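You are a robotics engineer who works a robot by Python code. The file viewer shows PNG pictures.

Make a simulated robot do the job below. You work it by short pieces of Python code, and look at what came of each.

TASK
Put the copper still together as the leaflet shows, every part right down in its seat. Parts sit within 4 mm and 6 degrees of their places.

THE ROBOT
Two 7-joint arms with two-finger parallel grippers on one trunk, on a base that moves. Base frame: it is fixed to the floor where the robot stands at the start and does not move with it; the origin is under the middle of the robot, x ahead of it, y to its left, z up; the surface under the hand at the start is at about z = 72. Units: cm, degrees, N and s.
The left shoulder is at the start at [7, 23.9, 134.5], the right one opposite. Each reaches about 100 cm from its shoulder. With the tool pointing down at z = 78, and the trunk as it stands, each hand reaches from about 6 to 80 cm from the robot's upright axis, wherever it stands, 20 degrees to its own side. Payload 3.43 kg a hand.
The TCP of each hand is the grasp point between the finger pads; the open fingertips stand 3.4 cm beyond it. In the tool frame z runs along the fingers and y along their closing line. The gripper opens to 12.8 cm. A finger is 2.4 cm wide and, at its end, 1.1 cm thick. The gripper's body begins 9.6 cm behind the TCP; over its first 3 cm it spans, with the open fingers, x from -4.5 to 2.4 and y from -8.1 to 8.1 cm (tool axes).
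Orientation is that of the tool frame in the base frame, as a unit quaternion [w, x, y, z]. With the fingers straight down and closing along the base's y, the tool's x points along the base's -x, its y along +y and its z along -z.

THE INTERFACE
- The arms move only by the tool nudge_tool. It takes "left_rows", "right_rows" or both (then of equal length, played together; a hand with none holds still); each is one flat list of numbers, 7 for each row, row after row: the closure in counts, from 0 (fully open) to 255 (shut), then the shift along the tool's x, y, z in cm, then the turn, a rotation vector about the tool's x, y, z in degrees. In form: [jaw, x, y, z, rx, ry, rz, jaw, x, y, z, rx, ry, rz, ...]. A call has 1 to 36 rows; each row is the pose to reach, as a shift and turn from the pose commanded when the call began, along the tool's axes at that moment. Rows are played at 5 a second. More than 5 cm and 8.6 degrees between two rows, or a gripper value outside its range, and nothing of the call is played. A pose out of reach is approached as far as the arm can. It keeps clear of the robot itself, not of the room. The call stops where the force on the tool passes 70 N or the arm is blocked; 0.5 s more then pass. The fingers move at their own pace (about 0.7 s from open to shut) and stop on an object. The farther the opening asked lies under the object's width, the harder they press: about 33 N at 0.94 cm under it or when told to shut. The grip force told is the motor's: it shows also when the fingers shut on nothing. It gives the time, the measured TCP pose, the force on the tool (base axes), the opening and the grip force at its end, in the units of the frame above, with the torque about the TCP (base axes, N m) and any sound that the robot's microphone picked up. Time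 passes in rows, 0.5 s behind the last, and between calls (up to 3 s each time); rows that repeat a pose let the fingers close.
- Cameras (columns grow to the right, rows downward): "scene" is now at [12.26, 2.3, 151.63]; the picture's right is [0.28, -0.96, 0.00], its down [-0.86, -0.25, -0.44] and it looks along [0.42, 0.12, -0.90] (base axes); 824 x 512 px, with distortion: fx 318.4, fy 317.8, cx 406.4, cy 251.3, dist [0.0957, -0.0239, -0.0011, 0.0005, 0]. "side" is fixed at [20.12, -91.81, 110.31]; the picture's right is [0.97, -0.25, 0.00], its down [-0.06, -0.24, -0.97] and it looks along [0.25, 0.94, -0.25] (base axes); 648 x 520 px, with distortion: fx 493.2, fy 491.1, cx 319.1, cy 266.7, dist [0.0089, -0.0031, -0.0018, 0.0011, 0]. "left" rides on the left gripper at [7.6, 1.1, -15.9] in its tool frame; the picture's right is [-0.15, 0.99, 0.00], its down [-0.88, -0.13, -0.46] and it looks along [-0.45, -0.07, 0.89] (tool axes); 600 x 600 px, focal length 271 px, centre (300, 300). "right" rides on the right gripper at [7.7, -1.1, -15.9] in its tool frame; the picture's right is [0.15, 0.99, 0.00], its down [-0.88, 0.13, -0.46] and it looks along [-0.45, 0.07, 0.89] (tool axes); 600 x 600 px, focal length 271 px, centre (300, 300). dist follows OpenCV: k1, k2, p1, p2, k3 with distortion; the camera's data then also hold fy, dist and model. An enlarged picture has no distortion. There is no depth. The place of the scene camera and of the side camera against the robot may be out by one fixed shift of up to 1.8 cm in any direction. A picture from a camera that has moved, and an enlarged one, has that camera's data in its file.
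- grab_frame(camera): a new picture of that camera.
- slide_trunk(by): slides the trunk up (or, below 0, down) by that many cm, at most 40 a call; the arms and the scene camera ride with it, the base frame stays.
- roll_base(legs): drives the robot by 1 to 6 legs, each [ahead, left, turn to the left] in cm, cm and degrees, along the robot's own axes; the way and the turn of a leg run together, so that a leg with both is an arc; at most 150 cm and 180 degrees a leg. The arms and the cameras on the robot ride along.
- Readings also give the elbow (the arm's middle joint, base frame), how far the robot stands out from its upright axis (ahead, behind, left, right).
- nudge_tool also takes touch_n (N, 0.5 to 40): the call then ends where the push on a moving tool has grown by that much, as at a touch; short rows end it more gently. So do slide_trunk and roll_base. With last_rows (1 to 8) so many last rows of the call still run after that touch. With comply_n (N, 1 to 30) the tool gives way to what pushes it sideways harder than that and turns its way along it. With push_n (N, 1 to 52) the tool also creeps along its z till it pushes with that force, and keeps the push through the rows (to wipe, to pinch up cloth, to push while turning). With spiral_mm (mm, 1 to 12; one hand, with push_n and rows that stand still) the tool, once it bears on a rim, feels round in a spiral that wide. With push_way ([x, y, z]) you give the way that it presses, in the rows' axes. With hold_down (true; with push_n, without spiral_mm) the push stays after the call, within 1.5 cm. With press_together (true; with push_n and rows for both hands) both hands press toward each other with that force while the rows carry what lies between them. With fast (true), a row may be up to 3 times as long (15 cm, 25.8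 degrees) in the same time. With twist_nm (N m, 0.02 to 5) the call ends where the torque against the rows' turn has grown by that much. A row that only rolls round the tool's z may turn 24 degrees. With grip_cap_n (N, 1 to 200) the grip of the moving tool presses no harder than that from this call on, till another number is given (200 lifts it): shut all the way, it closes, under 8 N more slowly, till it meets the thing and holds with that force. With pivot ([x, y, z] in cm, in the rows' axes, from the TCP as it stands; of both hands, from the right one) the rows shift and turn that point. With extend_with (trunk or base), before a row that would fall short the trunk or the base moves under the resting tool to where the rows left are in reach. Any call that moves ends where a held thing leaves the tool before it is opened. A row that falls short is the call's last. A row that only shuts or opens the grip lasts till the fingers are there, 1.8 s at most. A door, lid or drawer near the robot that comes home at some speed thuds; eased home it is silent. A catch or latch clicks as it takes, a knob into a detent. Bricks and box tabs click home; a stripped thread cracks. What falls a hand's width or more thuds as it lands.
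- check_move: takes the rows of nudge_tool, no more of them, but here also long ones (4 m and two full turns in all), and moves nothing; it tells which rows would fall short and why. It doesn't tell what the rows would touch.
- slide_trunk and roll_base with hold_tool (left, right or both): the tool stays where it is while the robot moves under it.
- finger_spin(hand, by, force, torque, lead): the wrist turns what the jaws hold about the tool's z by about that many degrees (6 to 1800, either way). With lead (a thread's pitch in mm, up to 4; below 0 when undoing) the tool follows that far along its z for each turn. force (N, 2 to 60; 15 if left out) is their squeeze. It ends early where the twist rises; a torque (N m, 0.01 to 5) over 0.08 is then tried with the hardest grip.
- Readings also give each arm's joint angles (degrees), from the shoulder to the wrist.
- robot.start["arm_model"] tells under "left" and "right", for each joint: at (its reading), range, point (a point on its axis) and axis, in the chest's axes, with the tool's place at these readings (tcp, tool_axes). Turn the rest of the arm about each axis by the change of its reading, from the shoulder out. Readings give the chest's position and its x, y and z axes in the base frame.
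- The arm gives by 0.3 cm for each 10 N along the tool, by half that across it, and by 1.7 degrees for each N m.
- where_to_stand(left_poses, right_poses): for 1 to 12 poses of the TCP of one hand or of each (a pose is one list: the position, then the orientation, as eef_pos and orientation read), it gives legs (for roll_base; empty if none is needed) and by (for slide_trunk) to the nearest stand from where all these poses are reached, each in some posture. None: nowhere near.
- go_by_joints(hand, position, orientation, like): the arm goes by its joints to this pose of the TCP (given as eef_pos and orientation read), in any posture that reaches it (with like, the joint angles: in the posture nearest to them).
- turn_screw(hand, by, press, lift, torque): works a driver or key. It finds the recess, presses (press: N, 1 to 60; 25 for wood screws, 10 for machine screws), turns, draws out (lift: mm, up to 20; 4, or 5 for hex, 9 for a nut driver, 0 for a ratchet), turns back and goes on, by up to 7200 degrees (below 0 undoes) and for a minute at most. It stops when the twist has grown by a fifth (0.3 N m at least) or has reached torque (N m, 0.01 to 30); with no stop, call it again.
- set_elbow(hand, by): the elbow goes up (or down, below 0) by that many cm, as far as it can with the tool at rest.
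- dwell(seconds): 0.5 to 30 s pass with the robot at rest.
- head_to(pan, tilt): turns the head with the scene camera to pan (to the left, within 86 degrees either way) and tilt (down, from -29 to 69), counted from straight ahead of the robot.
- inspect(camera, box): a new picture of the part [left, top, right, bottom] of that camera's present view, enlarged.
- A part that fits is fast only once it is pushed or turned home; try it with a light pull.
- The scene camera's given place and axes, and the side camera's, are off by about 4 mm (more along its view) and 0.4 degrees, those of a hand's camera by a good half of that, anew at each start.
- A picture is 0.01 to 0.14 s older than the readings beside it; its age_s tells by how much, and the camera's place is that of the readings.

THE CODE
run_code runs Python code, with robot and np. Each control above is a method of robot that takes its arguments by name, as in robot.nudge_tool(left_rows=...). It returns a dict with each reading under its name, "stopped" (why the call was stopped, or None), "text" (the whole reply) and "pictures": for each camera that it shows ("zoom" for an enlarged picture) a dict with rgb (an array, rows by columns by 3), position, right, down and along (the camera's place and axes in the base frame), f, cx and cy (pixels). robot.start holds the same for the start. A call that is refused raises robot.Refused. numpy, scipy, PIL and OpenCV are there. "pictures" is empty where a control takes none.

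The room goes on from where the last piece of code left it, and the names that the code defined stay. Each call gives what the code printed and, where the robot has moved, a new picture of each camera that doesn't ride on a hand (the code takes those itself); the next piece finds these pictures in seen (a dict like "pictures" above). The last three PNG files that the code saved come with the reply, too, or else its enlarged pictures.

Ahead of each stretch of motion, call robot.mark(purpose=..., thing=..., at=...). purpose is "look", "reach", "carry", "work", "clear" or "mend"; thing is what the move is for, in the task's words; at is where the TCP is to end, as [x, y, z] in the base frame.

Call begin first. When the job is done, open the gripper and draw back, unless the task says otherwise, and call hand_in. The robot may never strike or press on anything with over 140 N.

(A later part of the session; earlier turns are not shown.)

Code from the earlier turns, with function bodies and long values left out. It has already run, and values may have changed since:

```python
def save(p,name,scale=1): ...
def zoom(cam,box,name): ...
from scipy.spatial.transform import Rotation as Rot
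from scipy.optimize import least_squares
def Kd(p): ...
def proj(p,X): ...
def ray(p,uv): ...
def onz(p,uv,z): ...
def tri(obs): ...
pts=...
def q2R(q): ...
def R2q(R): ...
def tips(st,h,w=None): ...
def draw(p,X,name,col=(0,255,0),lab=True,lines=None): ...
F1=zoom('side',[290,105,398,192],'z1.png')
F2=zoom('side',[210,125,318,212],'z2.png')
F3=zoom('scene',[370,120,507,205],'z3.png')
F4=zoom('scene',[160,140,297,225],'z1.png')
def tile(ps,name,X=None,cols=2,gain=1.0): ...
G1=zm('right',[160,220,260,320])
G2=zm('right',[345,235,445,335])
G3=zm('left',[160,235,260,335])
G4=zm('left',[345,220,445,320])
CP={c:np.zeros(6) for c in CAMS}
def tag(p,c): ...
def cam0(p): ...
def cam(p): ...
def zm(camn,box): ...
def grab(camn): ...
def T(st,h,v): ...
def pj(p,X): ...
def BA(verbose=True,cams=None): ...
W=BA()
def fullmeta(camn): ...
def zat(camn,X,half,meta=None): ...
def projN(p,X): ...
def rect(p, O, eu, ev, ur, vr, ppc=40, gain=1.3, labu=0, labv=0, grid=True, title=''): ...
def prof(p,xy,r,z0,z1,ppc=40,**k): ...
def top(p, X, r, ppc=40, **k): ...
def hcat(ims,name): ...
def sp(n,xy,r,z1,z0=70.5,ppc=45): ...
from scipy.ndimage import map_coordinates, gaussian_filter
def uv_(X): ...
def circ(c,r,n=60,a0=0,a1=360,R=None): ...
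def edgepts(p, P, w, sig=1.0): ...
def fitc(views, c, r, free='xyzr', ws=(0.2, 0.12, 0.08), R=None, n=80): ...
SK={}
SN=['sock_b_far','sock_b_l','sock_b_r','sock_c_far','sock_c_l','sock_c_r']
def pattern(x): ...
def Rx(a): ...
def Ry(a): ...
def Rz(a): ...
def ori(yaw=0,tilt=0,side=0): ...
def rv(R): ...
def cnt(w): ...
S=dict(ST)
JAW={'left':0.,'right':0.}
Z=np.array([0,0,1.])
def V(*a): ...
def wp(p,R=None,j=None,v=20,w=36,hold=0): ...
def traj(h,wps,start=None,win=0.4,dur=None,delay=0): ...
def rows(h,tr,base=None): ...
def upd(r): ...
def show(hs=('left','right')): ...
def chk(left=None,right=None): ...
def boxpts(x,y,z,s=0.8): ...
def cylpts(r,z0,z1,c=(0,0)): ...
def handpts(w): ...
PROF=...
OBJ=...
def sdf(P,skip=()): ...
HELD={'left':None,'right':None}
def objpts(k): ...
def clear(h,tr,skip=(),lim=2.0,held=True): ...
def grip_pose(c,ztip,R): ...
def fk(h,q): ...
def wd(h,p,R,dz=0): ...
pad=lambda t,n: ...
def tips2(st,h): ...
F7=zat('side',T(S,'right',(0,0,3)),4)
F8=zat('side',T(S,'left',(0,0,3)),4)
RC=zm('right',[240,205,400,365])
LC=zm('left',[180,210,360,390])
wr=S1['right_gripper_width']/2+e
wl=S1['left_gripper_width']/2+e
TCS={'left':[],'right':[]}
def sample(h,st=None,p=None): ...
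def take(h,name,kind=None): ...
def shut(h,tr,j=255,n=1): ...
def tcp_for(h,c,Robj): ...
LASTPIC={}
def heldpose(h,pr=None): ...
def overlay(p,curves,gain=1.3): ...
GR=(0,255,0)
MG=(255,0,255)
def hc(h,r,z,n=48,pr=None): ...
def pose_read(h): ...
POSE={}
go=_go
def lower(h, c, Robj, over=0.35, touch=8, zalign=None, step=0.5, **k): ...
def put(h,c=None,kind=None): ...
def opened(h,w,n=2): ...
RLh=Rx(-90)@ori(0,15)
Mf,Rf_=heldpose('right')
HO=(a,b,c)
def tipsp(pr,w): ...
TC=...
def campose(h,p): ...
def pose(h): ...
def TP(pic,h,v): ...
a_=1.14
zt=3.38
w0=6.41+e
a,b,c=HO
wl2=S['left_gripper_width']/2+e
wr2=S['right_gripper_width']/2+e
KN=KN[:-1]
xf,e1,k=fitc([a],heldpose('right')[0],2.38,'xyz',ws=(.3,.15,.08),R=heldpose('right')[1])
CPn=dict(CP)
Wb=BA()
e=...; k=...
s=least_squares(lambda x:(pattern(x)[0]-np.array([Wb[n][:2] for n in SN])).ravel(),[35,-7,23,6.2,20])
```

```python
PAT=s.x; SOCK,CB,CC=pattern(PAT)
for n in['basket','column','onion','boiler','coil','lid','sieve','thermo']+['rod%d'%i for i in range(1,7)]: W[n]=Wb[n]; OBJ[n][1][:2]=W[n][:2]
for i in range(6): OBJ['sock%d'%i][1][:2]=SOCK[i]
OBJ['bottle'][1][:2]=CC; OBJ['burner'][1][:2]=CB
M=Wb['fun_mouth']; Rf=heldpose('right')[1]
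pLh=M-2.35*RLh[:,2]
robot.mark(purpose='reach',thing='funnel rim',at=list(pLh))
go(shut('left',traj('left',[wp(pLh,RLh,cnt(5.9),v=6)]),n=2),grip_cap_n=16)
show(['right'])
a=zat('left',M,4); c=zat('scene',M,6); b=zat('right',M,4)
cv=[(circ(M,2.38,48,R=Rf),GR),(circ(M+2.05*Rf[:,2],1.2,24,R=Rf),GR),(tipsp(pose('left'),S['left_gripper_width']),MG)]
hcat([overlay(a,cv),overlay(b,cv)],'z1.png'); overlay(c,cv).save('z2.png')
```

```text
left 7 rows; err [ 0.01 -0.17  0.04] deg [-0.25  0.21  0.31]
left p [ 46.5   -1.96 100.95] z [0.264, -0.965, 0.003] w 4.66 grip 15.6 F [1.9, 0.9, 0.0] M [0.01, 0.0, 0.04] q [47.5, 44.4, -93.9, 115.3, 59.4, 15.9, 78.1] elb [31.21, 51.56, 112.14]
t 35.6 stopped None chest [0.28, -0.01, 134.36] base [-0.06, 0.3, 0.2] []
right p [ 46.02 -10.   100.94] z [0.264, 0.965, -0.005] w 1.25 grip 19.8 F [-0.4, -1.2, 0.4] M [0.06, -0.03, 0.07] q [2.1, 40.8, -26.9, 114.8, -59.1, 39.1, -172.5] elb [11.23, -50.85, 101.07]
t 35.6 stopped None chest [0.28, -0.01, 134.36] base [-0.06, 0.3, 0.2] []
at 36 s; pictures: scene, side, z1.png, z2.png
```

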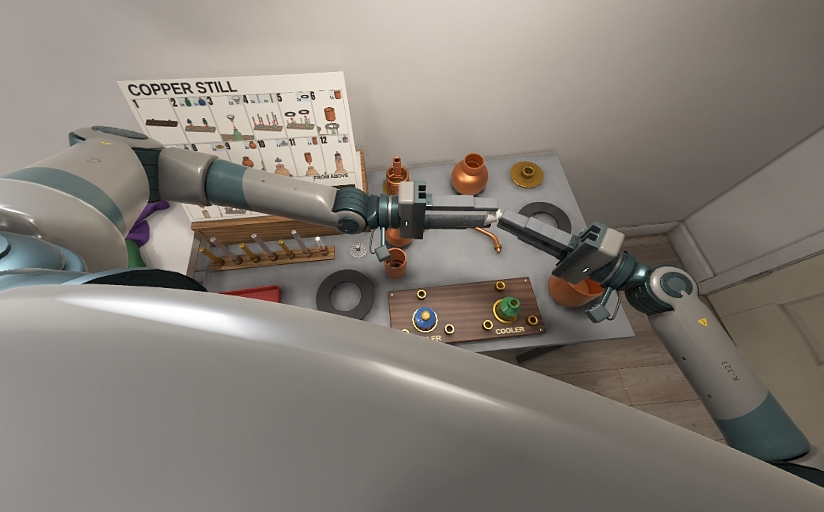

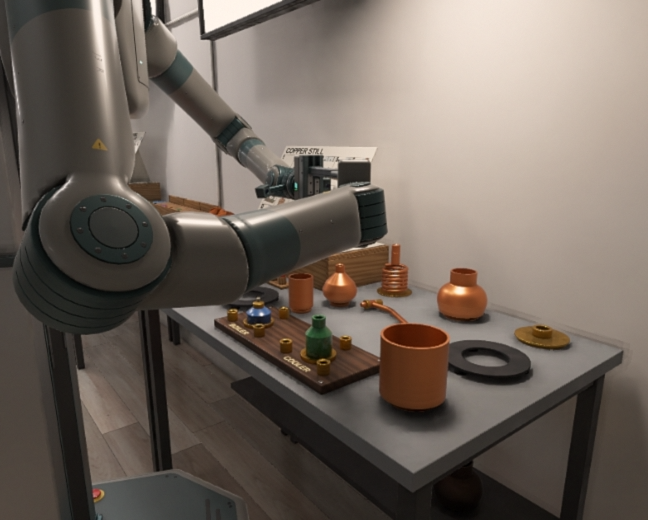

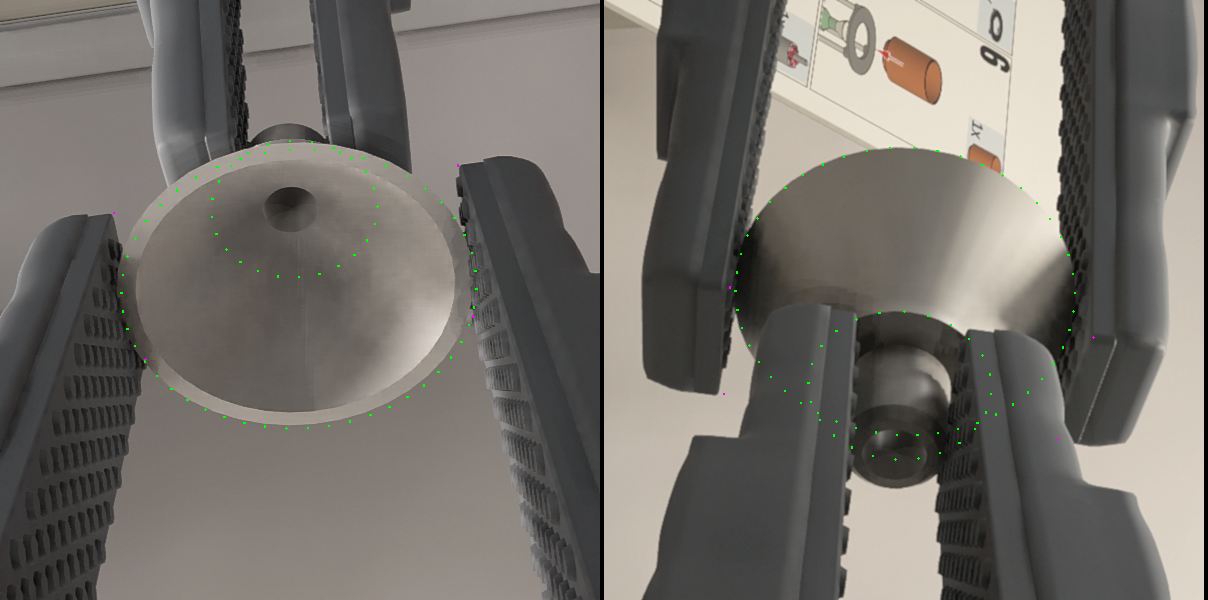

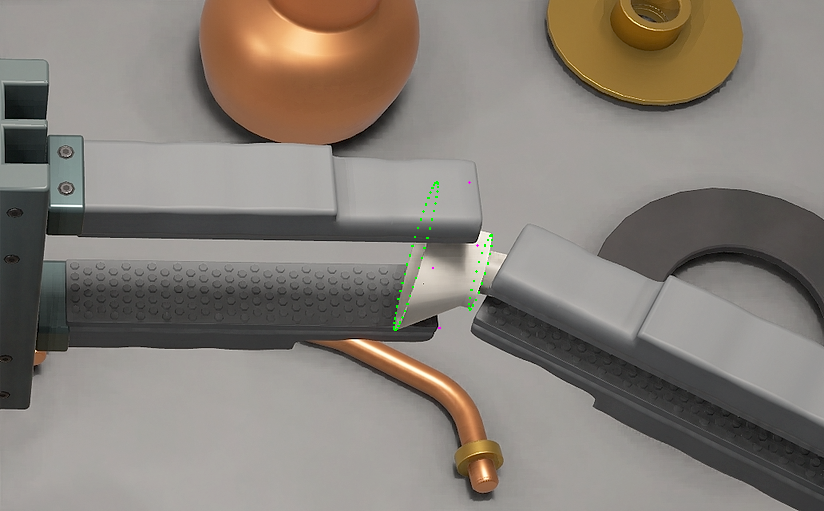

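```python
p0,R0_=pose('left'); q0,Q0=pose('right')
Ru=Rf@Rx(180)   # z from stem tip to mouth
HELD['left']=dict(name='funnel',kind='funnel_up',R=R0_.T@Ru,p=R0_.T@(M+3.4*Rf[:,2]-p0),w=S['left_gripper_width']); HELD['right']=None; print(HELD['left']['p'],HELD['left']['R'][:,2])
OBJ['funnel']=['funnel_up',V(0,0,0)]
def upright(h,yaw):
    # object orientation that is upright while the tool's closing line has the given yaw
    H=HELD[h]; a=H['R'][:,2]; y=V(0,1,0)-a*a[1]; y/=np.linalg.norm(y); B=np.c_[np.cross(y,a),y,a]
    return Rz(yaw)@B.T@H['R']
ZB=73.87+7.35; cF=V(*CC,ZB-1.35)
pP,RP=tcp_for('left',cF,upright('left',-20)); print(pP,RP.round(2))
t0=opened('right',4,2)
tR=t0+traj('right',[wp(q0-6*Q0[:,2],v=14),wp(V(54,-26,101),Rx(55)@ori(-10,12),cnt(5)),wp(V(62,-38,97),ori(-40,0))],start=t0[-1])
tL=[(p0,R0_,255.)]*4+traj('left',[wp(V(45,-4,99),Rx(-55)@ori(0,15)),wp(pP+[0,0.8,7.5],RP),wp(pP+[0,0,2.3],v=8,hold=.2)])
clear('left',tL); clear('right',tR); r=chk(tL,tR)
n=max(len(tL),len(tR))
from scipy.spatial import cKDTree
def gap(tL,tR):
    n=max(len(tL),len(tR)); o=[]
    for (p,R,j),(q,Q,k) in zip(pad(tL,n),pad(tR,n)): o.append(round(cKDTree(handpts(12.8*(1-k/255))@Q.T+q).query(handpts(max(12.8*(1-j/255),HELD['left']['w'] if HELD['left'] else 0))@R.T+p)[0].min(),1))
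    return o
print(gap(tL,tR))
```

```text
[0.88 0.04 5.46] [-0.27  0.   -0.96]
[ 38.31 -15.94  85.37] [[-0.91  0.34  0.25]
 [ 0.33  0.94 -0.09]
 [-0.27  0.   -0.96]]
left clear: [((0.9, 22), ('held', 'bottle'))]
right clear: []
24 rows: every row is in reach
[np.float64(1.0), np.float64(1.0), np.float64(1.7), np.float64(3.6), np.float64(5.8), np.float64(7.0), np.float64(8.2), np.float64(9.8), np.float64(11.5), np.float64(13.3), np.float64(14.9), np.float64(16.3), np.float64(17.8), np.float64(19.6), np.float64(21.2), np.float64(19.8), np.float64(19.4), np.float64(20.0), np.float64(20.7), np.float64(21.3), np.float64(21.8), np.float64(22.2), np.float64(22.4), np.float64(22.4)]
at 36 s; pictures: scene, side
```

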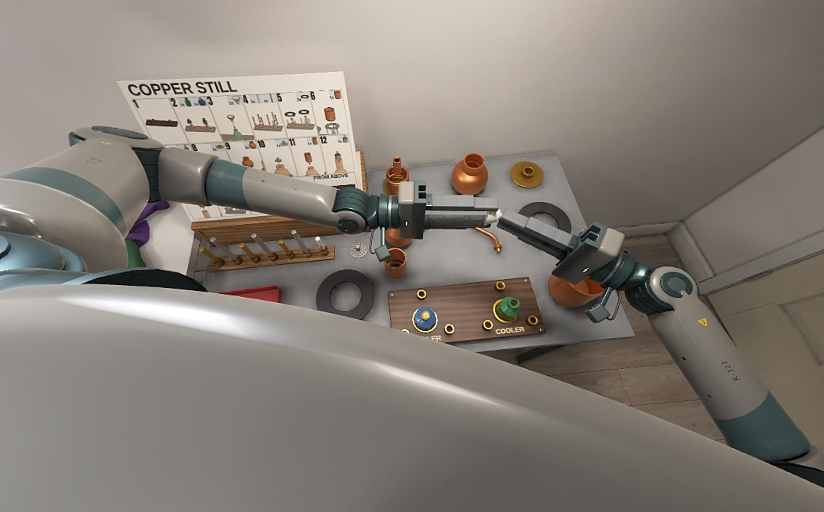

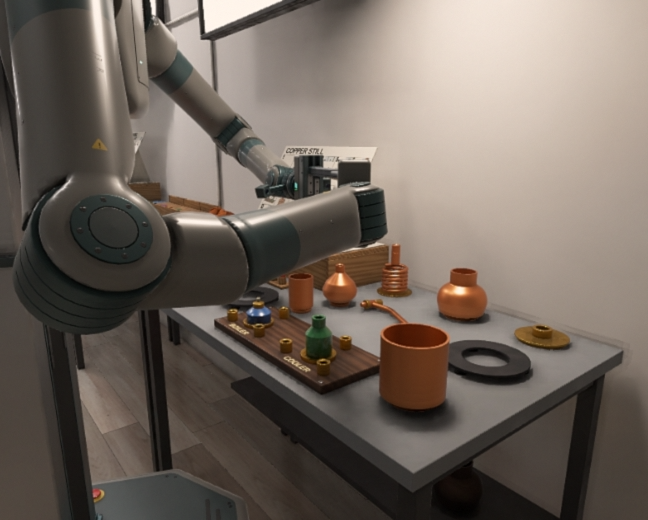

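```python
t0=opened('right',2.8,2)
tR=t0+traj('right',[wp(q0-6*Q0[:,2],v=14),wp(V(54,-26,101),Rx(55)@ori(-10,12),cnt(5)),wp(V(62,-38,97),ori(-40,0))],start=t0[-1])
robot.mark(purpose='carry',thing='funnel to the bottle',at=list(pP))
go(tL,tR)
X=V(*CC,83); a=zat('left',X,4); b=zat('side',X,4); c=zat('scene',X,4)
cv=[(hc('left',2.38,3.4),GR),(hc('left',1.2,1.35,24),GR),(hc('left',.6,0,16),GR),(circ(V(*CC,ZB),1.17,24),MG)]
hcat([overlay(a,cv),overlay(b,cv)],'z1.png'); overlay(c,cv).save('z2.png'); print(heldpose('left')[0]-cF); prof(b,CC,3.5,79,87,80).save('z3.png')
```

```text
left 24 rows; err [-0.    0.08 -0.07] deg [ 0.1  -0.06 -0.11]
right 24 rows; err [0.16 0.22 0.12] deg [ 0.33 -0.16  0.28]
left p [ 38.31 -15.86  87.6 ] z [0.253, -0.089, -0.963] w 4.66 grip 15.3 F [-0.2, -0.5, -0.3] M [0.02, 0.01, 0.01] q [50.2, -2.0, -93.9, 107.6, 35.2, -98.6, 84.9] elb [39.6, 19.33, 106.66]
right p [ 62.16 -37.78  97.12] z [0.003, 0.006, -1.0] w 4.97 grip 0.0 F [-0.1, -0.5, -0.3] M [0.01, -0.02, 0.02] q [51.6, 47.8, -50.8, 92.6, -114.6, 98.6, -106.1] elb [32.16, -53.94, 117.02]
t 41.6 stopped None chest [0.64, -0.25, 134.38] base [-0.06, 0.3, 0.2] []
[0.   0.09 2.23]
at 42 s; pictures: scene, side, z1.png, z2.png, z3.png
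```

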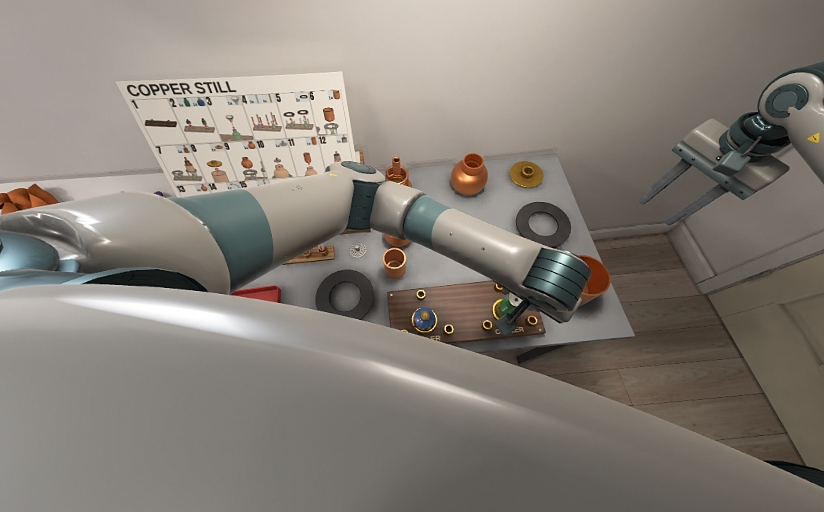

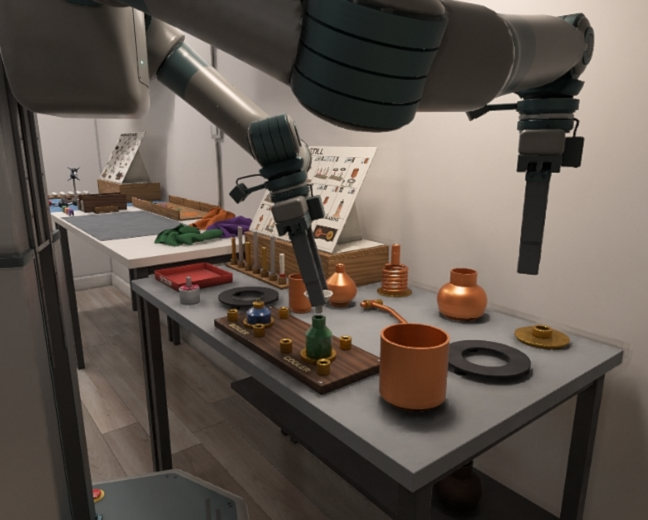

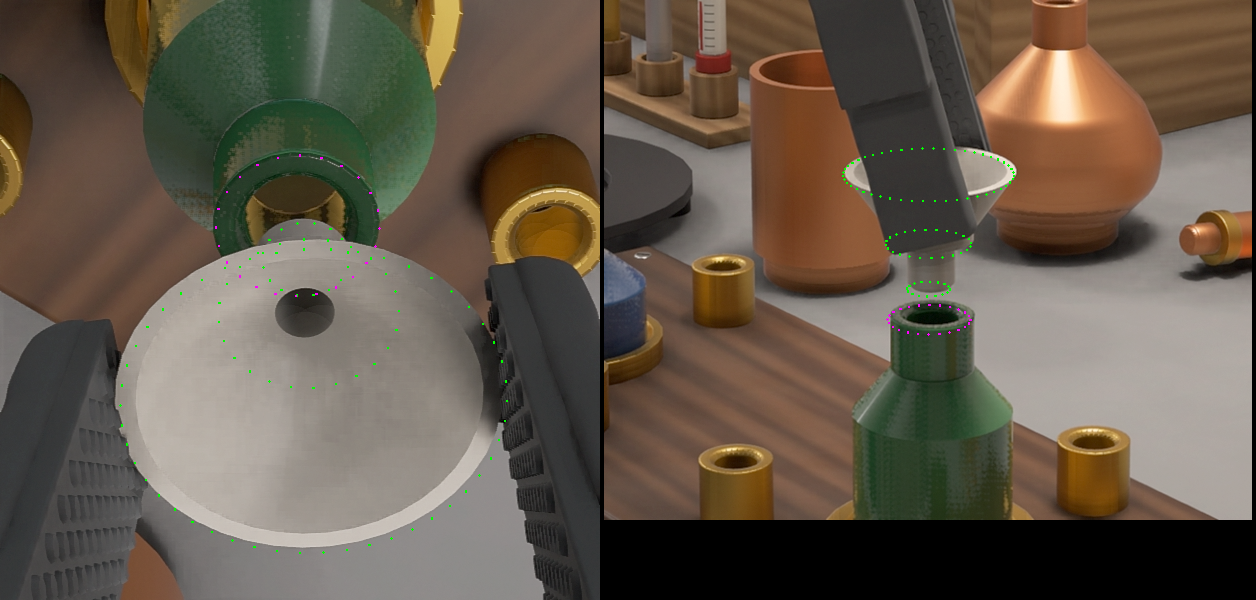

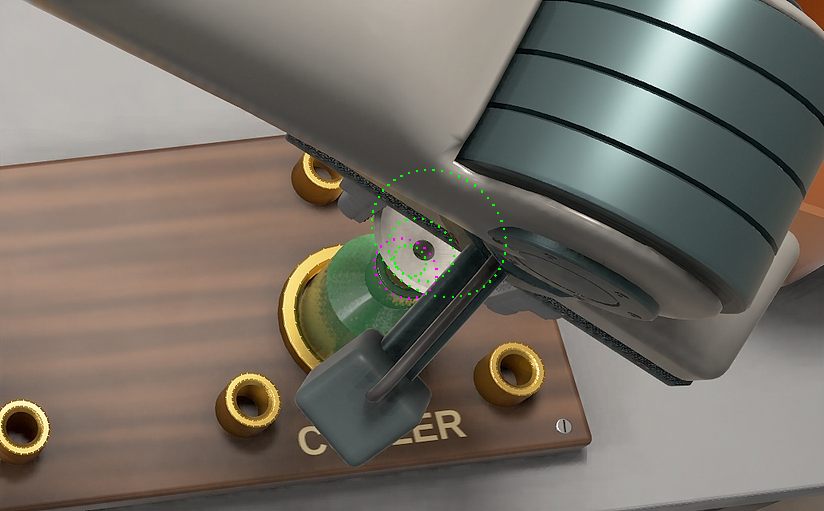

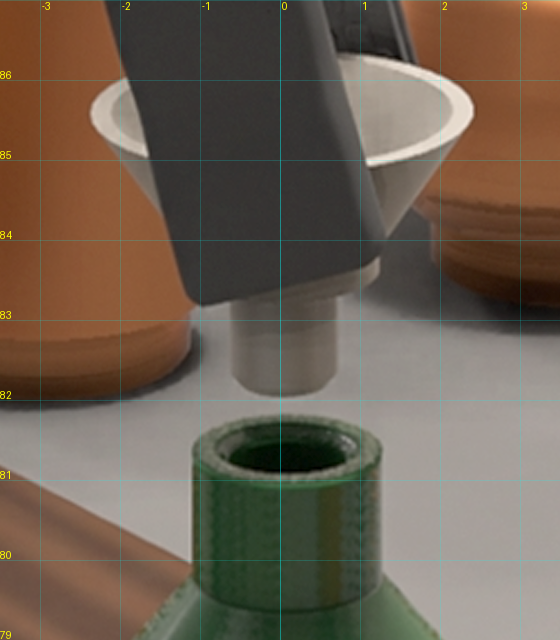

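```python
robot.mark(purpose='carry',thing='funnel into the bottle',at=list(pP))
r=lower('left',cF+[0.05,0.0,0],heldpose('left')[1],zalign=1.8,over=0.35,touch=4,step=0.4)
b=zat('side',V(*CC,82),4); prof(b,CC,3.5,78,86,80).save('z1.png')
```

```text
left 7 rows; err [-0.05  0.05  0.29] deg [-0.05  0.07  0.01]
left p [ 38.3  -15.9   85.31] z [0.252, -0.09, -0.964] w 4.66 grip 15.4 F [-0.9, -0.7, 0.0] M [-0.05, 0.01, 0.03] q [48.8, -1.6, -95.0, 105.3, 33.3, -96.2, 84.0] elb [38.83, 19.56, 106.0]
t 43.6 stopped stopped in row 7 (left hand): the force on the tool changed by as much as was asked; the commanded pose now lies on the row's line, as far along as the tool got chest [0.65, -0.25, 134.38] base [-0.06, 0.3, 0.2] []
rest above seat [-0.06  0.05 -0.06]
at 44 s; pictures: scene, side, z1.png
```

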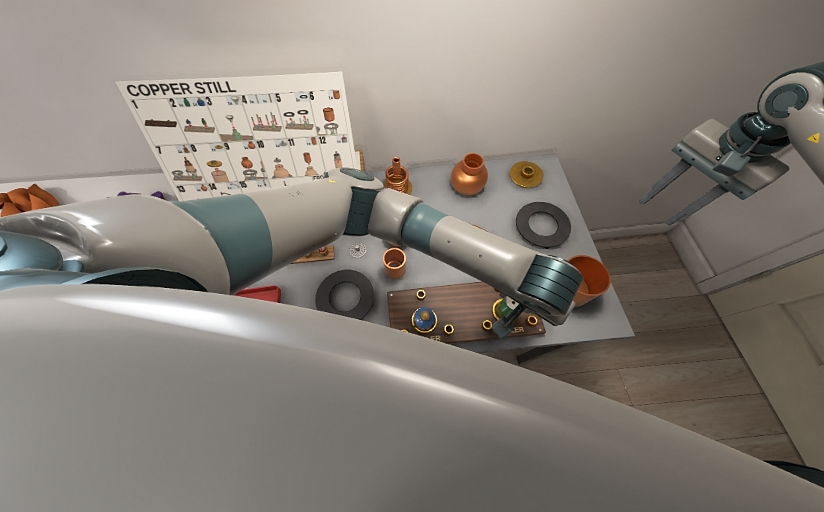

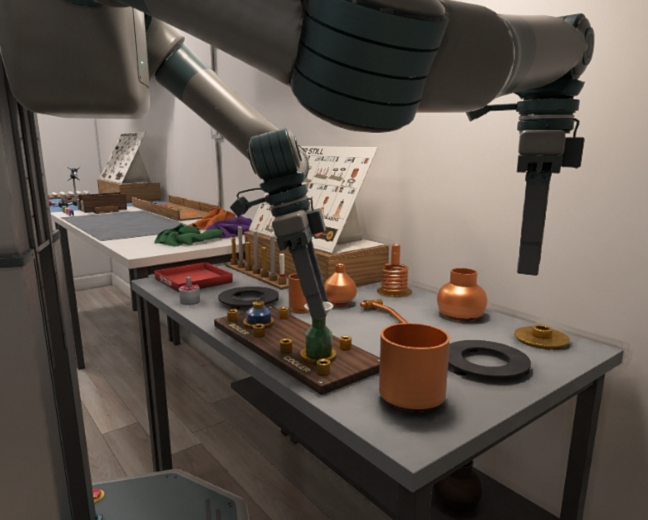

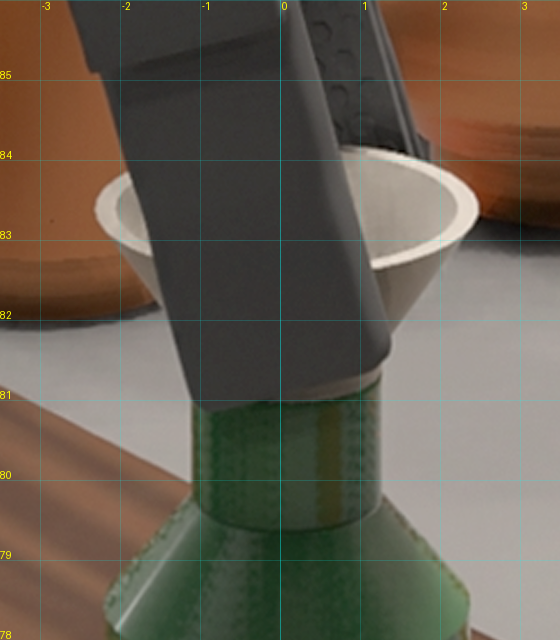

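```python
put('left',cF+[0.05,0,0.1])
PROF['steel']=[(.6,0,12.3)]; PROF['brass']=[(.6,0,8.3)]
RROD=ori(-10)
def rodtop(n): return V(*W[n][:2],85.15 if OBJ[n][0]=='steel' else 81.15)
def to_rod(n,wopen,via,lift):
    p0,R0_=pose('left'); t0=opened('left',wopen,2); g=rodtop(n)+[0,0,0.3]
    t=t0+traj('left',[wp(p0+[0,0,lift],v=14)]+[wp(v,RROD,cnt(3.0)) for v in via]+[wp(g+[0,-0.7,7],RROD,cnt(3.0)),wp(g+[0,0,4.0],v=10)],start=t0[-1])
    t2=traj('left',[wp(g,v=8)],start=t[-1]); clear('left',t+t2); print(min(wd('left',p,R) for p,R,j in t)); r=chk(t+t2)
    return t,g,'short' not in r['text']
def lat(p,xy,z0,z1,r,w=0.35):
    # sideways offset of an upright cylinder's outline from xy, as seen by picture p
    c,_=cam(p); v=V(xy[0]-c[0],xy[1]-c[1],0); v/=np.linalg.norm(v); eu=V(v[1],-v[0],0)
    us=np.arange(-r-w-.3,r+w+.3,0.01); zs=np.linspace(z0,z1,12); U,Zs=np.meshgrid(us,zs)
    uv=projN(p,V(xy[0],xy[1],0)+U.reshape(-1,1)*eu+Zs.reshape(-1,1)*Z)
    A=np.stack([map_coordinates(np.asarray(p['rgb'])[:,:,i].astype(float)**.7,[uv[:,1],uv[:,0]],order=1).reshape(U.shape) for i in range(3)],-1)
    g=np.median(np.linalg.norm(gaussian_filter(A,(0,2.5,0),order=(0,1,0)),axis=-1),0)
    ds=np.arange(-w,w,0.005); best=max((np.sqrt(np.interp(d-rr,us,g)*np.interp(d+rr,us,g)),d,rr) for d in ds for rr in(r-.03,r-.015,r,r+.015,r+.03))
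    return round(best[1],3),round(best[2],3),round(best[0],3),eu
t,g,ok=to_rod('rod1',6.0,[V(39,5,92.5)],4.5)
if ok:
    robot.mark(purpose='reach',thing='steel rod 1',at=list(g)); go(t)
    a=zat('left',rodtop('rod1'),3); b=zat('side',V(*W['rod3'][:2],80),8); c=zat('side',V(*CC,82),4)
    hcat([top(a,rodtop('rod1'),2.5,90),prof(c,CC,3.5,78,85,64)],'z1.png')
    for i in range(1,7):
        n='rod%d'%i; zt_=rodtop(n)[2]; print(n,lat(b,W[n][:2],zt_-1.2,zt_-.4,.6)[:3],lat(b,W[n][:2],75.3,76.1,.6)[:3])
    print(fitc([a],rodtop('rod1'),.58,'xy')[0][:2]-W['rod1'][:2])
```

```text
left clear: [((0.6, 3), ('hand', 'funnel')), ((0.9, 22), ('hand', 'rod1')), ((1.44, 25), ('hand', 'rod2')), ((1.57, 25), ('hand', 'thermo')), ((1.93, 0), ('hand', 'bottle'))]
37.22406676397652
26 rows: every row is in reach
left 21 rows; err [-0.02  0.02  0.01] deg [ 0.03 -0.17  0.11]
left p [39.91 37.61 89.46] z [0.003, 0.001, -1.0] w 2.98 grip 0.1 F [0.2, 0.4, -0.1] M [0.02, 0.02, 0.0] q [49.4, 70.9, -81.1, 126.3, 61.0, -74.2, 48.4] elb [20.21, 63.19, 123.89]
t 49.4 stopped None chest [0.58, 0.02, 134.52] base [-0.06, 0.3, 0.2] []
rod1 (np.float64(-0.04), 0.6, np.float64(0.786)) (np.float64(-0.03), 0.6, np.float64(0.819))
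rod2 (np.float64(0.0), 0.57, np.float64(0.496)) (np.float64(-0.035), 0.585, np.float64(0.591))
rod3 (np.float64(-0.03), 0.6, np.float64(0.638)) (np.float64(-0.025), 0.615, np.float64(0.515))
rod4 (np.float64(-0.03), 0.6, np.float64(0.868)) (np.float64(-0.025), 0.585, np.float64(0.651))
rod5 (np.float64(-0.05), 0.6, np.float64(1.426)) (np.float64(-0.035), 0.615, np.float64(2.016))
rod6 (np.float64(-0.045), 0.585, np.float64(2.973)) (np.float64(-0.045), 0.615, np.float64(1.445))
[-0.07  0.  ]
at 49 s; pictures: scene, side, z1.png
```

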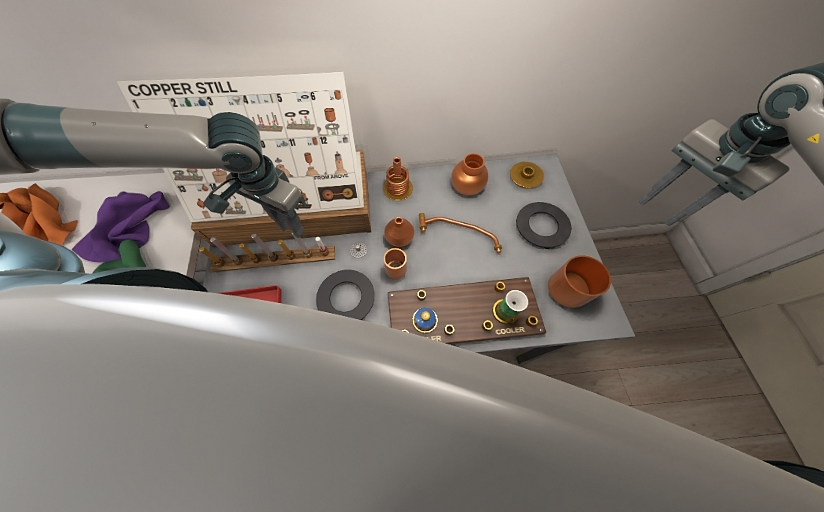

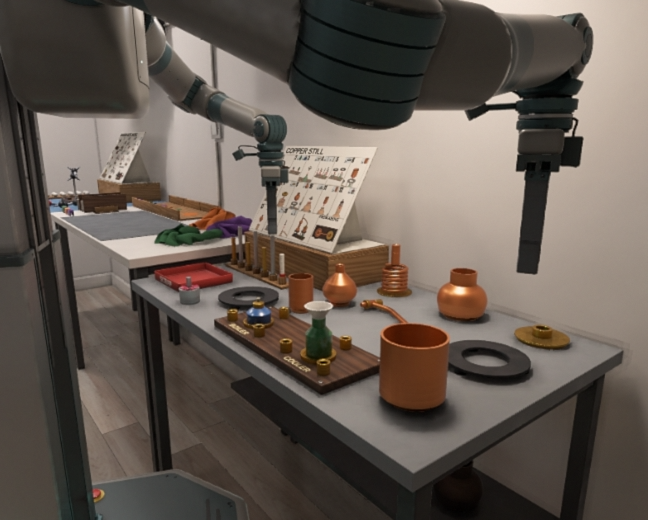

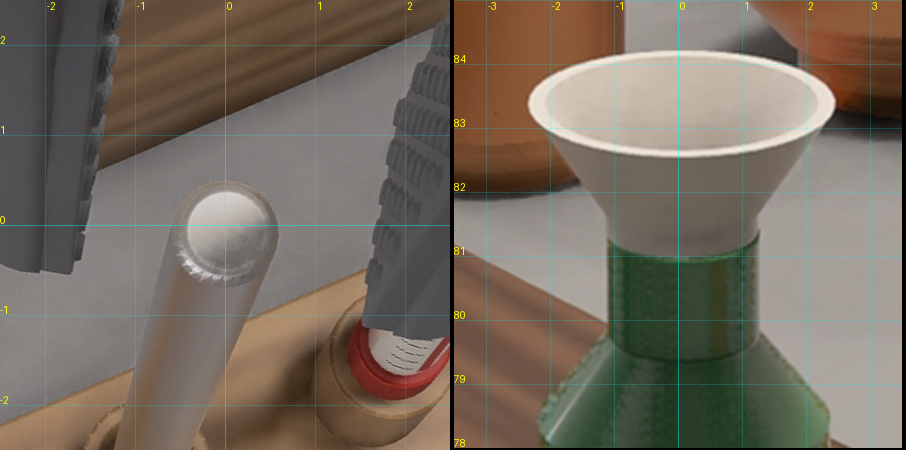

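```python
ZS=73.87
def pick_rod(n,k,via):
    g=rodtop(n)+[-0.04,0,0.3]; OBJ[n][1][0]=g[0]
    robot.mark(purpose='reach',thing=OBJ[n][0]+' rod',at=list(g))
    go(shut('left',traj('left',[wp(g,RROD,cnt(2.4),v=8)]),n=2),grip_cap_n=32)
    assert 0.8<S['left_gripper_width']<1.35
    take('left',n); HELD['left']['p'][1]=0
    pP,RP=tcp_for('left',V(*SOCK[k],ZS),np.eye(3)); p0,_=pose('left'); dz=pP[2]-ZS
    t=traj('left',[wp(p0+[0,0,4.6],v=10)]+[wp(V(x,y,z+dz),RP) for x,y,z in via]+[wp(pP+[0,0,5.5],RP),wp(pP+[0,0,2.7],v=9,hold=.2)])
    clear('left',t); print(min(wd('left',p,R) for p,R,j in t)); r=chk(t)
    return t,pP,'short' not in r['text']
def look_rod(k,name='z1.png'):
    c,R=heldpose('left'); s=SOCK[k]; X=V(*s,77)
    a=zat('left',X,3); b=zat('side',X+[0,0,2],4); o={}
    for nm,p in(('hand',a),('side',b)):
        r1=lat(p,s,c[2]+.3,c[2]+1.2,.6); r2=lat(p,s,74.6,75.7,1.08); r3=lat(p,s,c[2]+3.5,c[2]+4.5,.6)
        print(nm,'rod',r1[:3],'higher',r3[0],'socket',r2[:3],'rod-socket',round(r1[0]-r2[0],2),'model',round(float((c-V(*s,0))@r1[3]),2)); o[nm]=(r1[3][:2],r1[0]-r2[0])
    d=np.linalg.solve(np.array([o['hand'][0],o['side'][0]]),[o['hand'][1],o['side'][1]]); print('seen offset',d,'model',c[:2]-s,'height',c[2]-ZS)
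    hcat([prof(a,s,2,73,81,60),prof(b,s,2,73,81,60),top(a,V(*s,75.87),2,120)],name); return d
t,pP,ok=pick_rod('rod1',5,[(37.5,31,81),(37,10,85),(37,-17,86.5),(38,-22.3,84.5)])
if ok:
    robot.mark(purpose='carry',thing='steel rod to a COOLER socket',at=list(pP)); go(t); d=look_rod(5)
```

```text
left 7 rows; err [ 0.21 -0.06  0.12] deg [-0.17  0.04  0.01]
left p [40.09 37.53 85.57] z [-0.001, -0.003, -1.0] w 1.1 grip 32.9 F [-0.7, 0.8, -0.2] M [-0.01, 0.02, -0.03] q [46.1, 68.5, -82.3, 122.1, 57.7, -70.9, 48.0] elb [20.81, 62.58, 121.85]
t 51.6 stopped None chest [0.59, 0.03, 134.52] base [-0.06, 0.3, 0.2] []
rod1 in tool [ 0.21  0.06 12.72] w 1.1
left clear: [((-1.4, 0), ('held', 'rack')), ((0.7, 23), ('held', 'sock5')), ((1.12, 0), ('held', 'table')), ((1.81, 18), ('held', 'funnel'))]
33.91885802760161
24 rows: every row is in reach
left 24 rows; err [-0.34  0.04 -0.28] deg [ 0.09  0.12 -0.04]
left p [ 38.04 -22.23  89.01] z [-0.003, -0.001, -1.0] w 1.1 grip 33.2 F [1.0, -0.3, -1.6] M [0.0, 0.01, 0.0] q [60.4, -12.5, -95.7, 89.4, 61.0, -90.8, 93.1] elb [42.75, 11.56, 114.13]
t 57.5 stopped None chest [0.43, -0.35, 134.6] base [-0.06, 0.3, 0.2] []
hand rod (np.float64(0.07), 0.63, np.float64(3.039)) higher 0.065 socket (np.float64(0.025), 1.065, np.float64(3.276)) rod-socket 0.05 model 0.07
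side rod (np.float64(-0.15), 0.6, np.float64(2.316)) higher -0.15 socket (np.float64(0.005), 1.095, np.float64(1.135)) rod-socket -0.16 model -0.37
seen offset [-0.16  0.01] model [-0.37  0.06] height 2.4210332635774705
at 57 s; pictures: scene, side, z1.png
```

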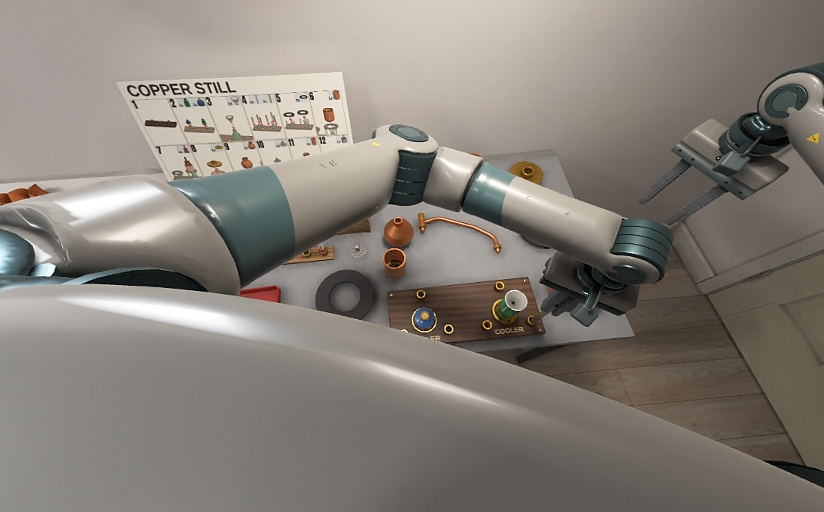

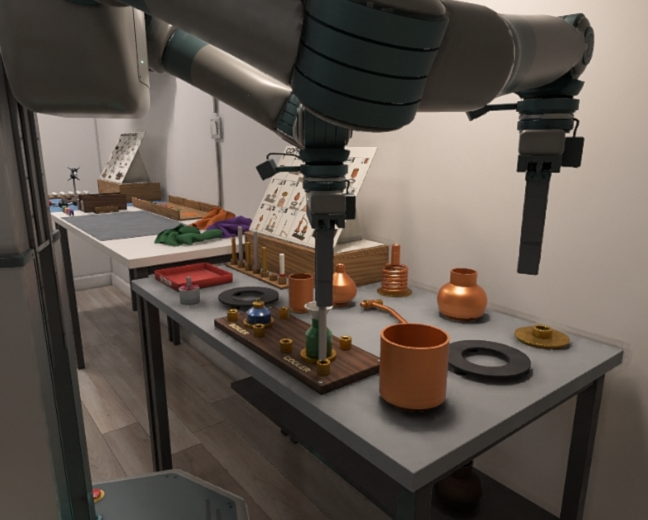

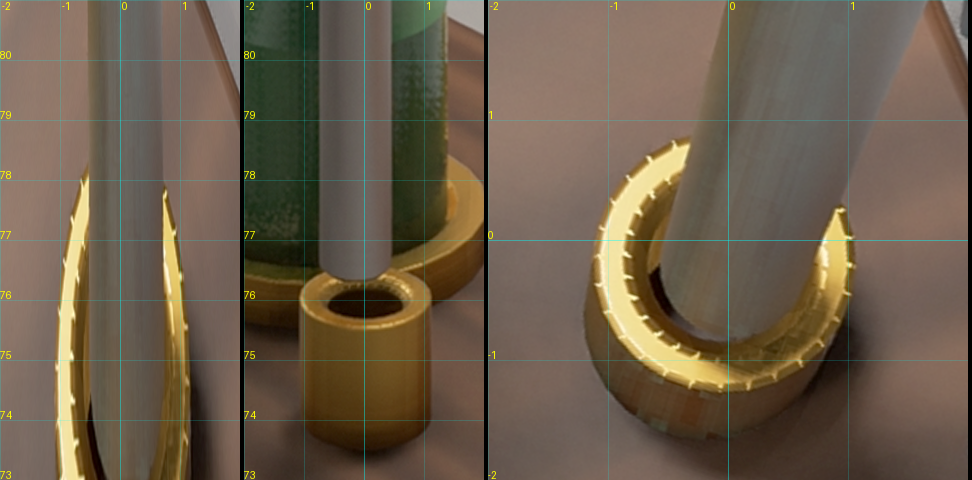

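```python
EST={}
def rawgrab(camn): return tag(robot.grab_frame(camera=camn)['pictures'][camn],camn)
def meas(h):
    pc,Rc=campose(h,rawgrab(h)); pr,Rr=pose_read(h); return (pc+pr)/2,Rot.from_matrix(np.array([Rr,Rc])).mean().as_matrix()
def reset_est(h): p,R=meas(h); EST[h]=[p,R,np.full(3,.08**2),.08**2]
old=pose('left')[0]
for h in('left','right'): reset_est(h)
print(old,EST['left'][0],pose_read('left')[0])
def pose(h): return EST[h][0].copy(),EST[h][1].copy()
def fuse(h,pp,Rp,qv,qr):
    p,R=meas(h); P=EST[h][2]+qv; K=P/(P+.08**2); Pr=EST[h][3]+qr; Kr=Pr/(Pr+.08**2)
    if np.abs(p-pp).max()>0.45: K=np.where(np.abs(p-pp)>0.45,1,K)
    if np.linalg.norm(rv(R@Rp.T))>0.6: Kr=1
    EST[h]=[pp+K*(p-pp),Rot.from_rotvec(np.radians(rv(R@Rp.T))*Kr).as_matrix()@Rp,np.maximum((1-K)*P,.03**2),max((1-Kr)*Pr,.03**2)]; return p-pp
def attach(p):
    h=p['cam']
    if h in EST:
        t,Q=TC[h]; c,R=pose(h); p['position']=c+R@t; p['_R']=Q@R.T
    return p
def zm(camn,box): return attach(tag(robot.inspect(camera=camn,box=[int(round(b)) for b in box])['pictures']['zoom'],camn))
def grab(camn): return attach(rawgrab(camn))
def go(left=None,right=None,quiet=False,**k):
    trs={h:t for h,t in(('left',left),('right',right)) if t}
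    n=max(len(t) for t in trs.values()); assert n<=36,n
    args={h+'_rows':rows(h,t+[t[-1]]*(n-len(t))) for h,t in trs.items()}
    c0=V(*S['chest position']); r=upd(robot.nudge_tool(**args,**k))
    for h in('left','right'):
        p0,R0_=pose(h)
        if h not in trs:
            if np.abs(pose_read(h)[0]-p0).max()>.3 or np.abs(V(*S['chest position'])-c0).max()>.1: fuse(h,p0,R0_,np.full(3,.1**2),.05**2)
            continue
        t=trs[h]; JAW[h]=t[-1][2]; D=np.linalg.norm(t[-1][0]-p0); A=np.linalg.norm(rv(t[-1][1]@R0_.T))
        qv=np.full(3,(.02+.004*D+.002*A)**2); qr=(.02+.003*D+.002*A)**2
        if r['stopped'] or any(x in k for x in('push_n','comply_n')):
            qv=qv+V(.03,.03,1)**2; qr+=.05**2
            if 'touch_n' not in k or D>6: qv+=1; qr+=1
        e=fuse(h,t[-1][0],t[-1][1],qv,qr)
        if not quiet: print(h,n,'rows; read-cmd',e)
    if not quiet: show(trs)
    return r
def sink(h,d,depth,touch=6,over=0.4,step=0.5,first=0.25,R=None,**k):
    # shift sideways by d, then go down till the touch; depth = expected way down
    p0,R0_=pose(h); R=R0_ if R is None else R; q=p0+V(d[0],d[1],0)
    zs=[first]+list(np.arange(first+step,depth+over-.1,step))+[depth+over]
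    r=go(**{h:[(q-[0,0,z],R,JAW[h]) for z in zs]},touch_n=touch,**k); print('went down',round(p0[2]-pose(h)[0][2],2),'of',round(depth,2)); return r
robot.mark(purpose='carry',thing='steel rod into its socket',at=list(pP))
r=sink('left',-d,2.6,touch=8,first=0.1)
b=zat('side',V(*SOCK[5],80),7); prof(b,SOCK[5],3,72,87,45).save('z1.png')
```

```text
[ 38.04 -22.23  89.01] [ 38.08 -22.27  89.02] [ 38.12 -22.32  89.02]
left 7 rows; read-cmd [ 0.07 -0.02  0.54]
left p [ 38.27 -22.3   86.55] z [-0.001, -0.0, -1.0] w 1.1 grip 33.0 F [0.6, -0.9, 0.1] M [-0.02, -0.07, 0.03] q [58.5, -12.5, -97.0, 86.9, 59.2, -88.9, 91.6] elb [41.92, 11.31, 112.82]
t 59.8 stopped stopped in row 7 (left hand): the force on the tool changed by as much as was asked; the commanded pose now lies on the row's line, as far along as the tool got chest [0.43, -0.35, 134.59] base [-0.06, 0.3, 0.2] []
went down 2.46 of 2.6
at 60 s; pictures: scene, side, z1.png
```

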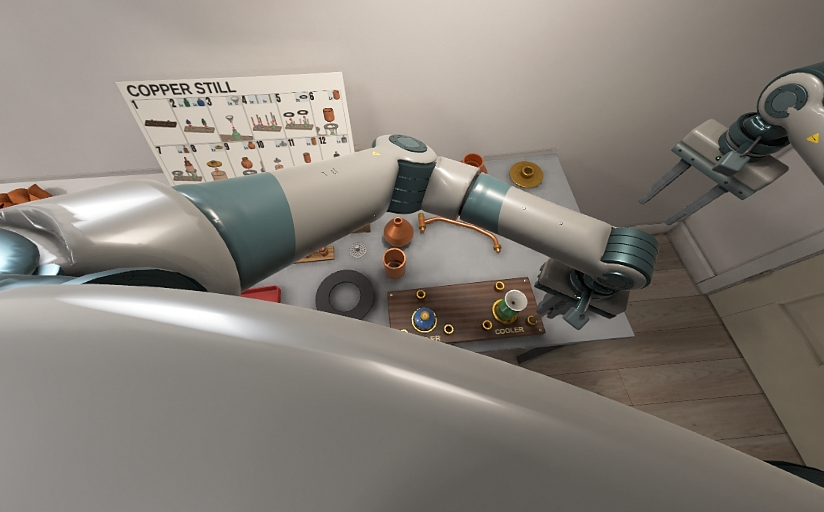

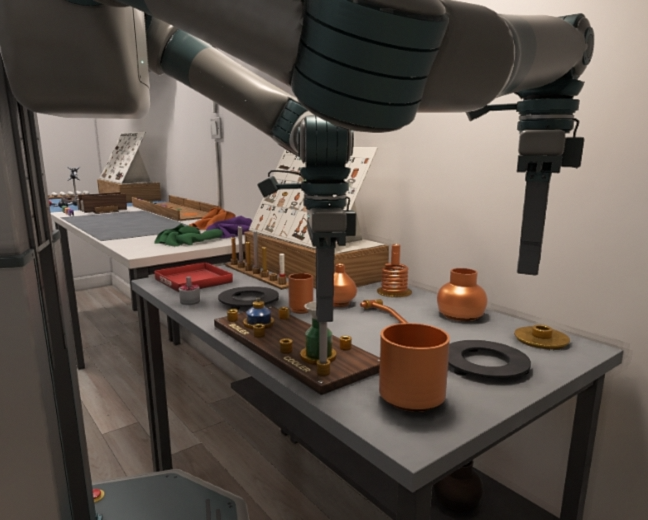

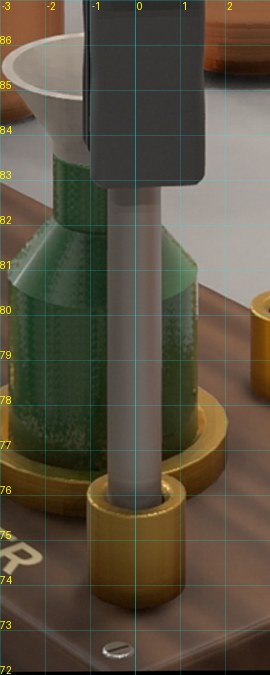

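```python
def fetch_rod(n,via,lift=5.0,wopen=2.6):
    p0,R0_=pose('left'); t0=opened('left',wopen,1); g=rodtop(n)+[-0.04,0,0.3]; OBJ[n][1][0]=g[0]
    t=t0+traj('left',[wp(p0+[0,0,lift],v=13)]+[wp(v,RROD,cnt(3.0),v=22) for v in via]+[wp(g+[0,-0.3,6],RROD,cnt(3.0),v=22),wp(g+[0,0,2.5],v=12),wp(g,j=cnt(2.6),v=8,hold=.15)],start=t0[-1])
    clear('left',t); t=shut('left',t,n=2); r=chk(t); assert 'short' not in r['text']
    robot.mark(purpose='reach',thing=OBJ[n][0]+' rod',at=list(g)); go(t)
    assert 0.8<S['left_gripper_width']<1.35
    take('left',n); HELD['left']['p'][1]=0
def carry_rod(k,via):
    pP,RP=tcp_for('left',V(*SOCK[k],ZS),np.eye(3)); p0,_=pose('left'); dz=pP[2]-ZS
    t=traj('left',[wp(p0+[0,0,4.6],v=10)]+[wp(V(x,y,z+dz),RP,v=22) for x,y,z in via]+[wp(pP+[0,0,5.5],RP),wp(pP+[0,0,2.8],v=9,hold=.2)])
    clear('left',t); r=chk(t); assert 'short' not in r['text']
    robot.mark(purpose='carry',thing=HELD['left']['kind']+' rod to its socket',at=list(pP)); go(t); return look_rod(k)
put('left',V(*SOCK[5],ZS))
fetch_rod('rod3',[V(38,-12,93.5),V(37,30,93.5)])
d=carry_rod(3,[(34.5,40.5,79.5),(38,24,83),(43,-4,83)])
```

```text
left clear: [((0.53, 3), ('hand', 'rod1')), ((0.7, 23), ('hand', 'rod3')), ((1.44, 0), ('hand', 'funnel')), ((1.52, 24), ('hand', 'rod4')), ((1.54, 24), ('hand', 'rod2'))]
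27 rows: every row is in reach
left 27 rows; read-cmd [ 0.06  0.14 -0.05]
left p [36.4  45.96 85.4 ] z [-0.002, 0.002, -1.0] w 1.1 grip 33.2 F [0.1, 0.7, -0.2] M [0.0, 0.01, -0.05] q [58.3, 79.2, -100.8, 120.2, 60.2, -58.4, 40.3] elb [16.12, 65.33, 128.49]
t 66.6 stopped None chest [0.4, 0.07, 134.6] base [-0.06, 0.3, 0.2] []
rod3 in tool [ 0.01 -0.16 12.55] w 1.1
left clear: [((-1.38, 0), ('held', 'rack')), ((0.8, 21), ('held', 'sock3')), ((1.12, 0), ('held', 'table')), ((1.64, 4), ('held', 'rod2'))]
22 rows: every row is in reach
left 22 rows; read-cmd [ 0.03 -0.07  0.14]
left p [ 44.67 -13.77  89.36] z [0.0, -0.002, -1.0] w 1.1 grip 32.9 F [-0.2, 0.8, -0.9] M [0.02, 0.01, 0.0] q [63.6, -0.6, -94.0, 95.1, 63.2, -88.8, 86.8] elb [45.3, 20.19, 115.43]
t 71.9 stopped None chest [0.51, -0.31, 134.61] base [-0.06, 0.3, 0.2] []
hand rod (np.float64(0.08), 0.63, np.float64(2.781)) higher 0.11 socket (np.float64(0.05), 1.08, np.float64(3.108)) rod-socket 0.03 model 0.09
side rod (np.float64(0.06), 0.6, np.float64(2.401)) higher 0.04 socket (np.float64(0.0), 1.08, np.float64(1.377)) rod-socket 0.06 model 0.08
seen offset [ 0.05 -0.05] model [ 0.05 -0.11] height 2.9333323948749523
at 72 s; pictures: scene, side, z1.png
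```

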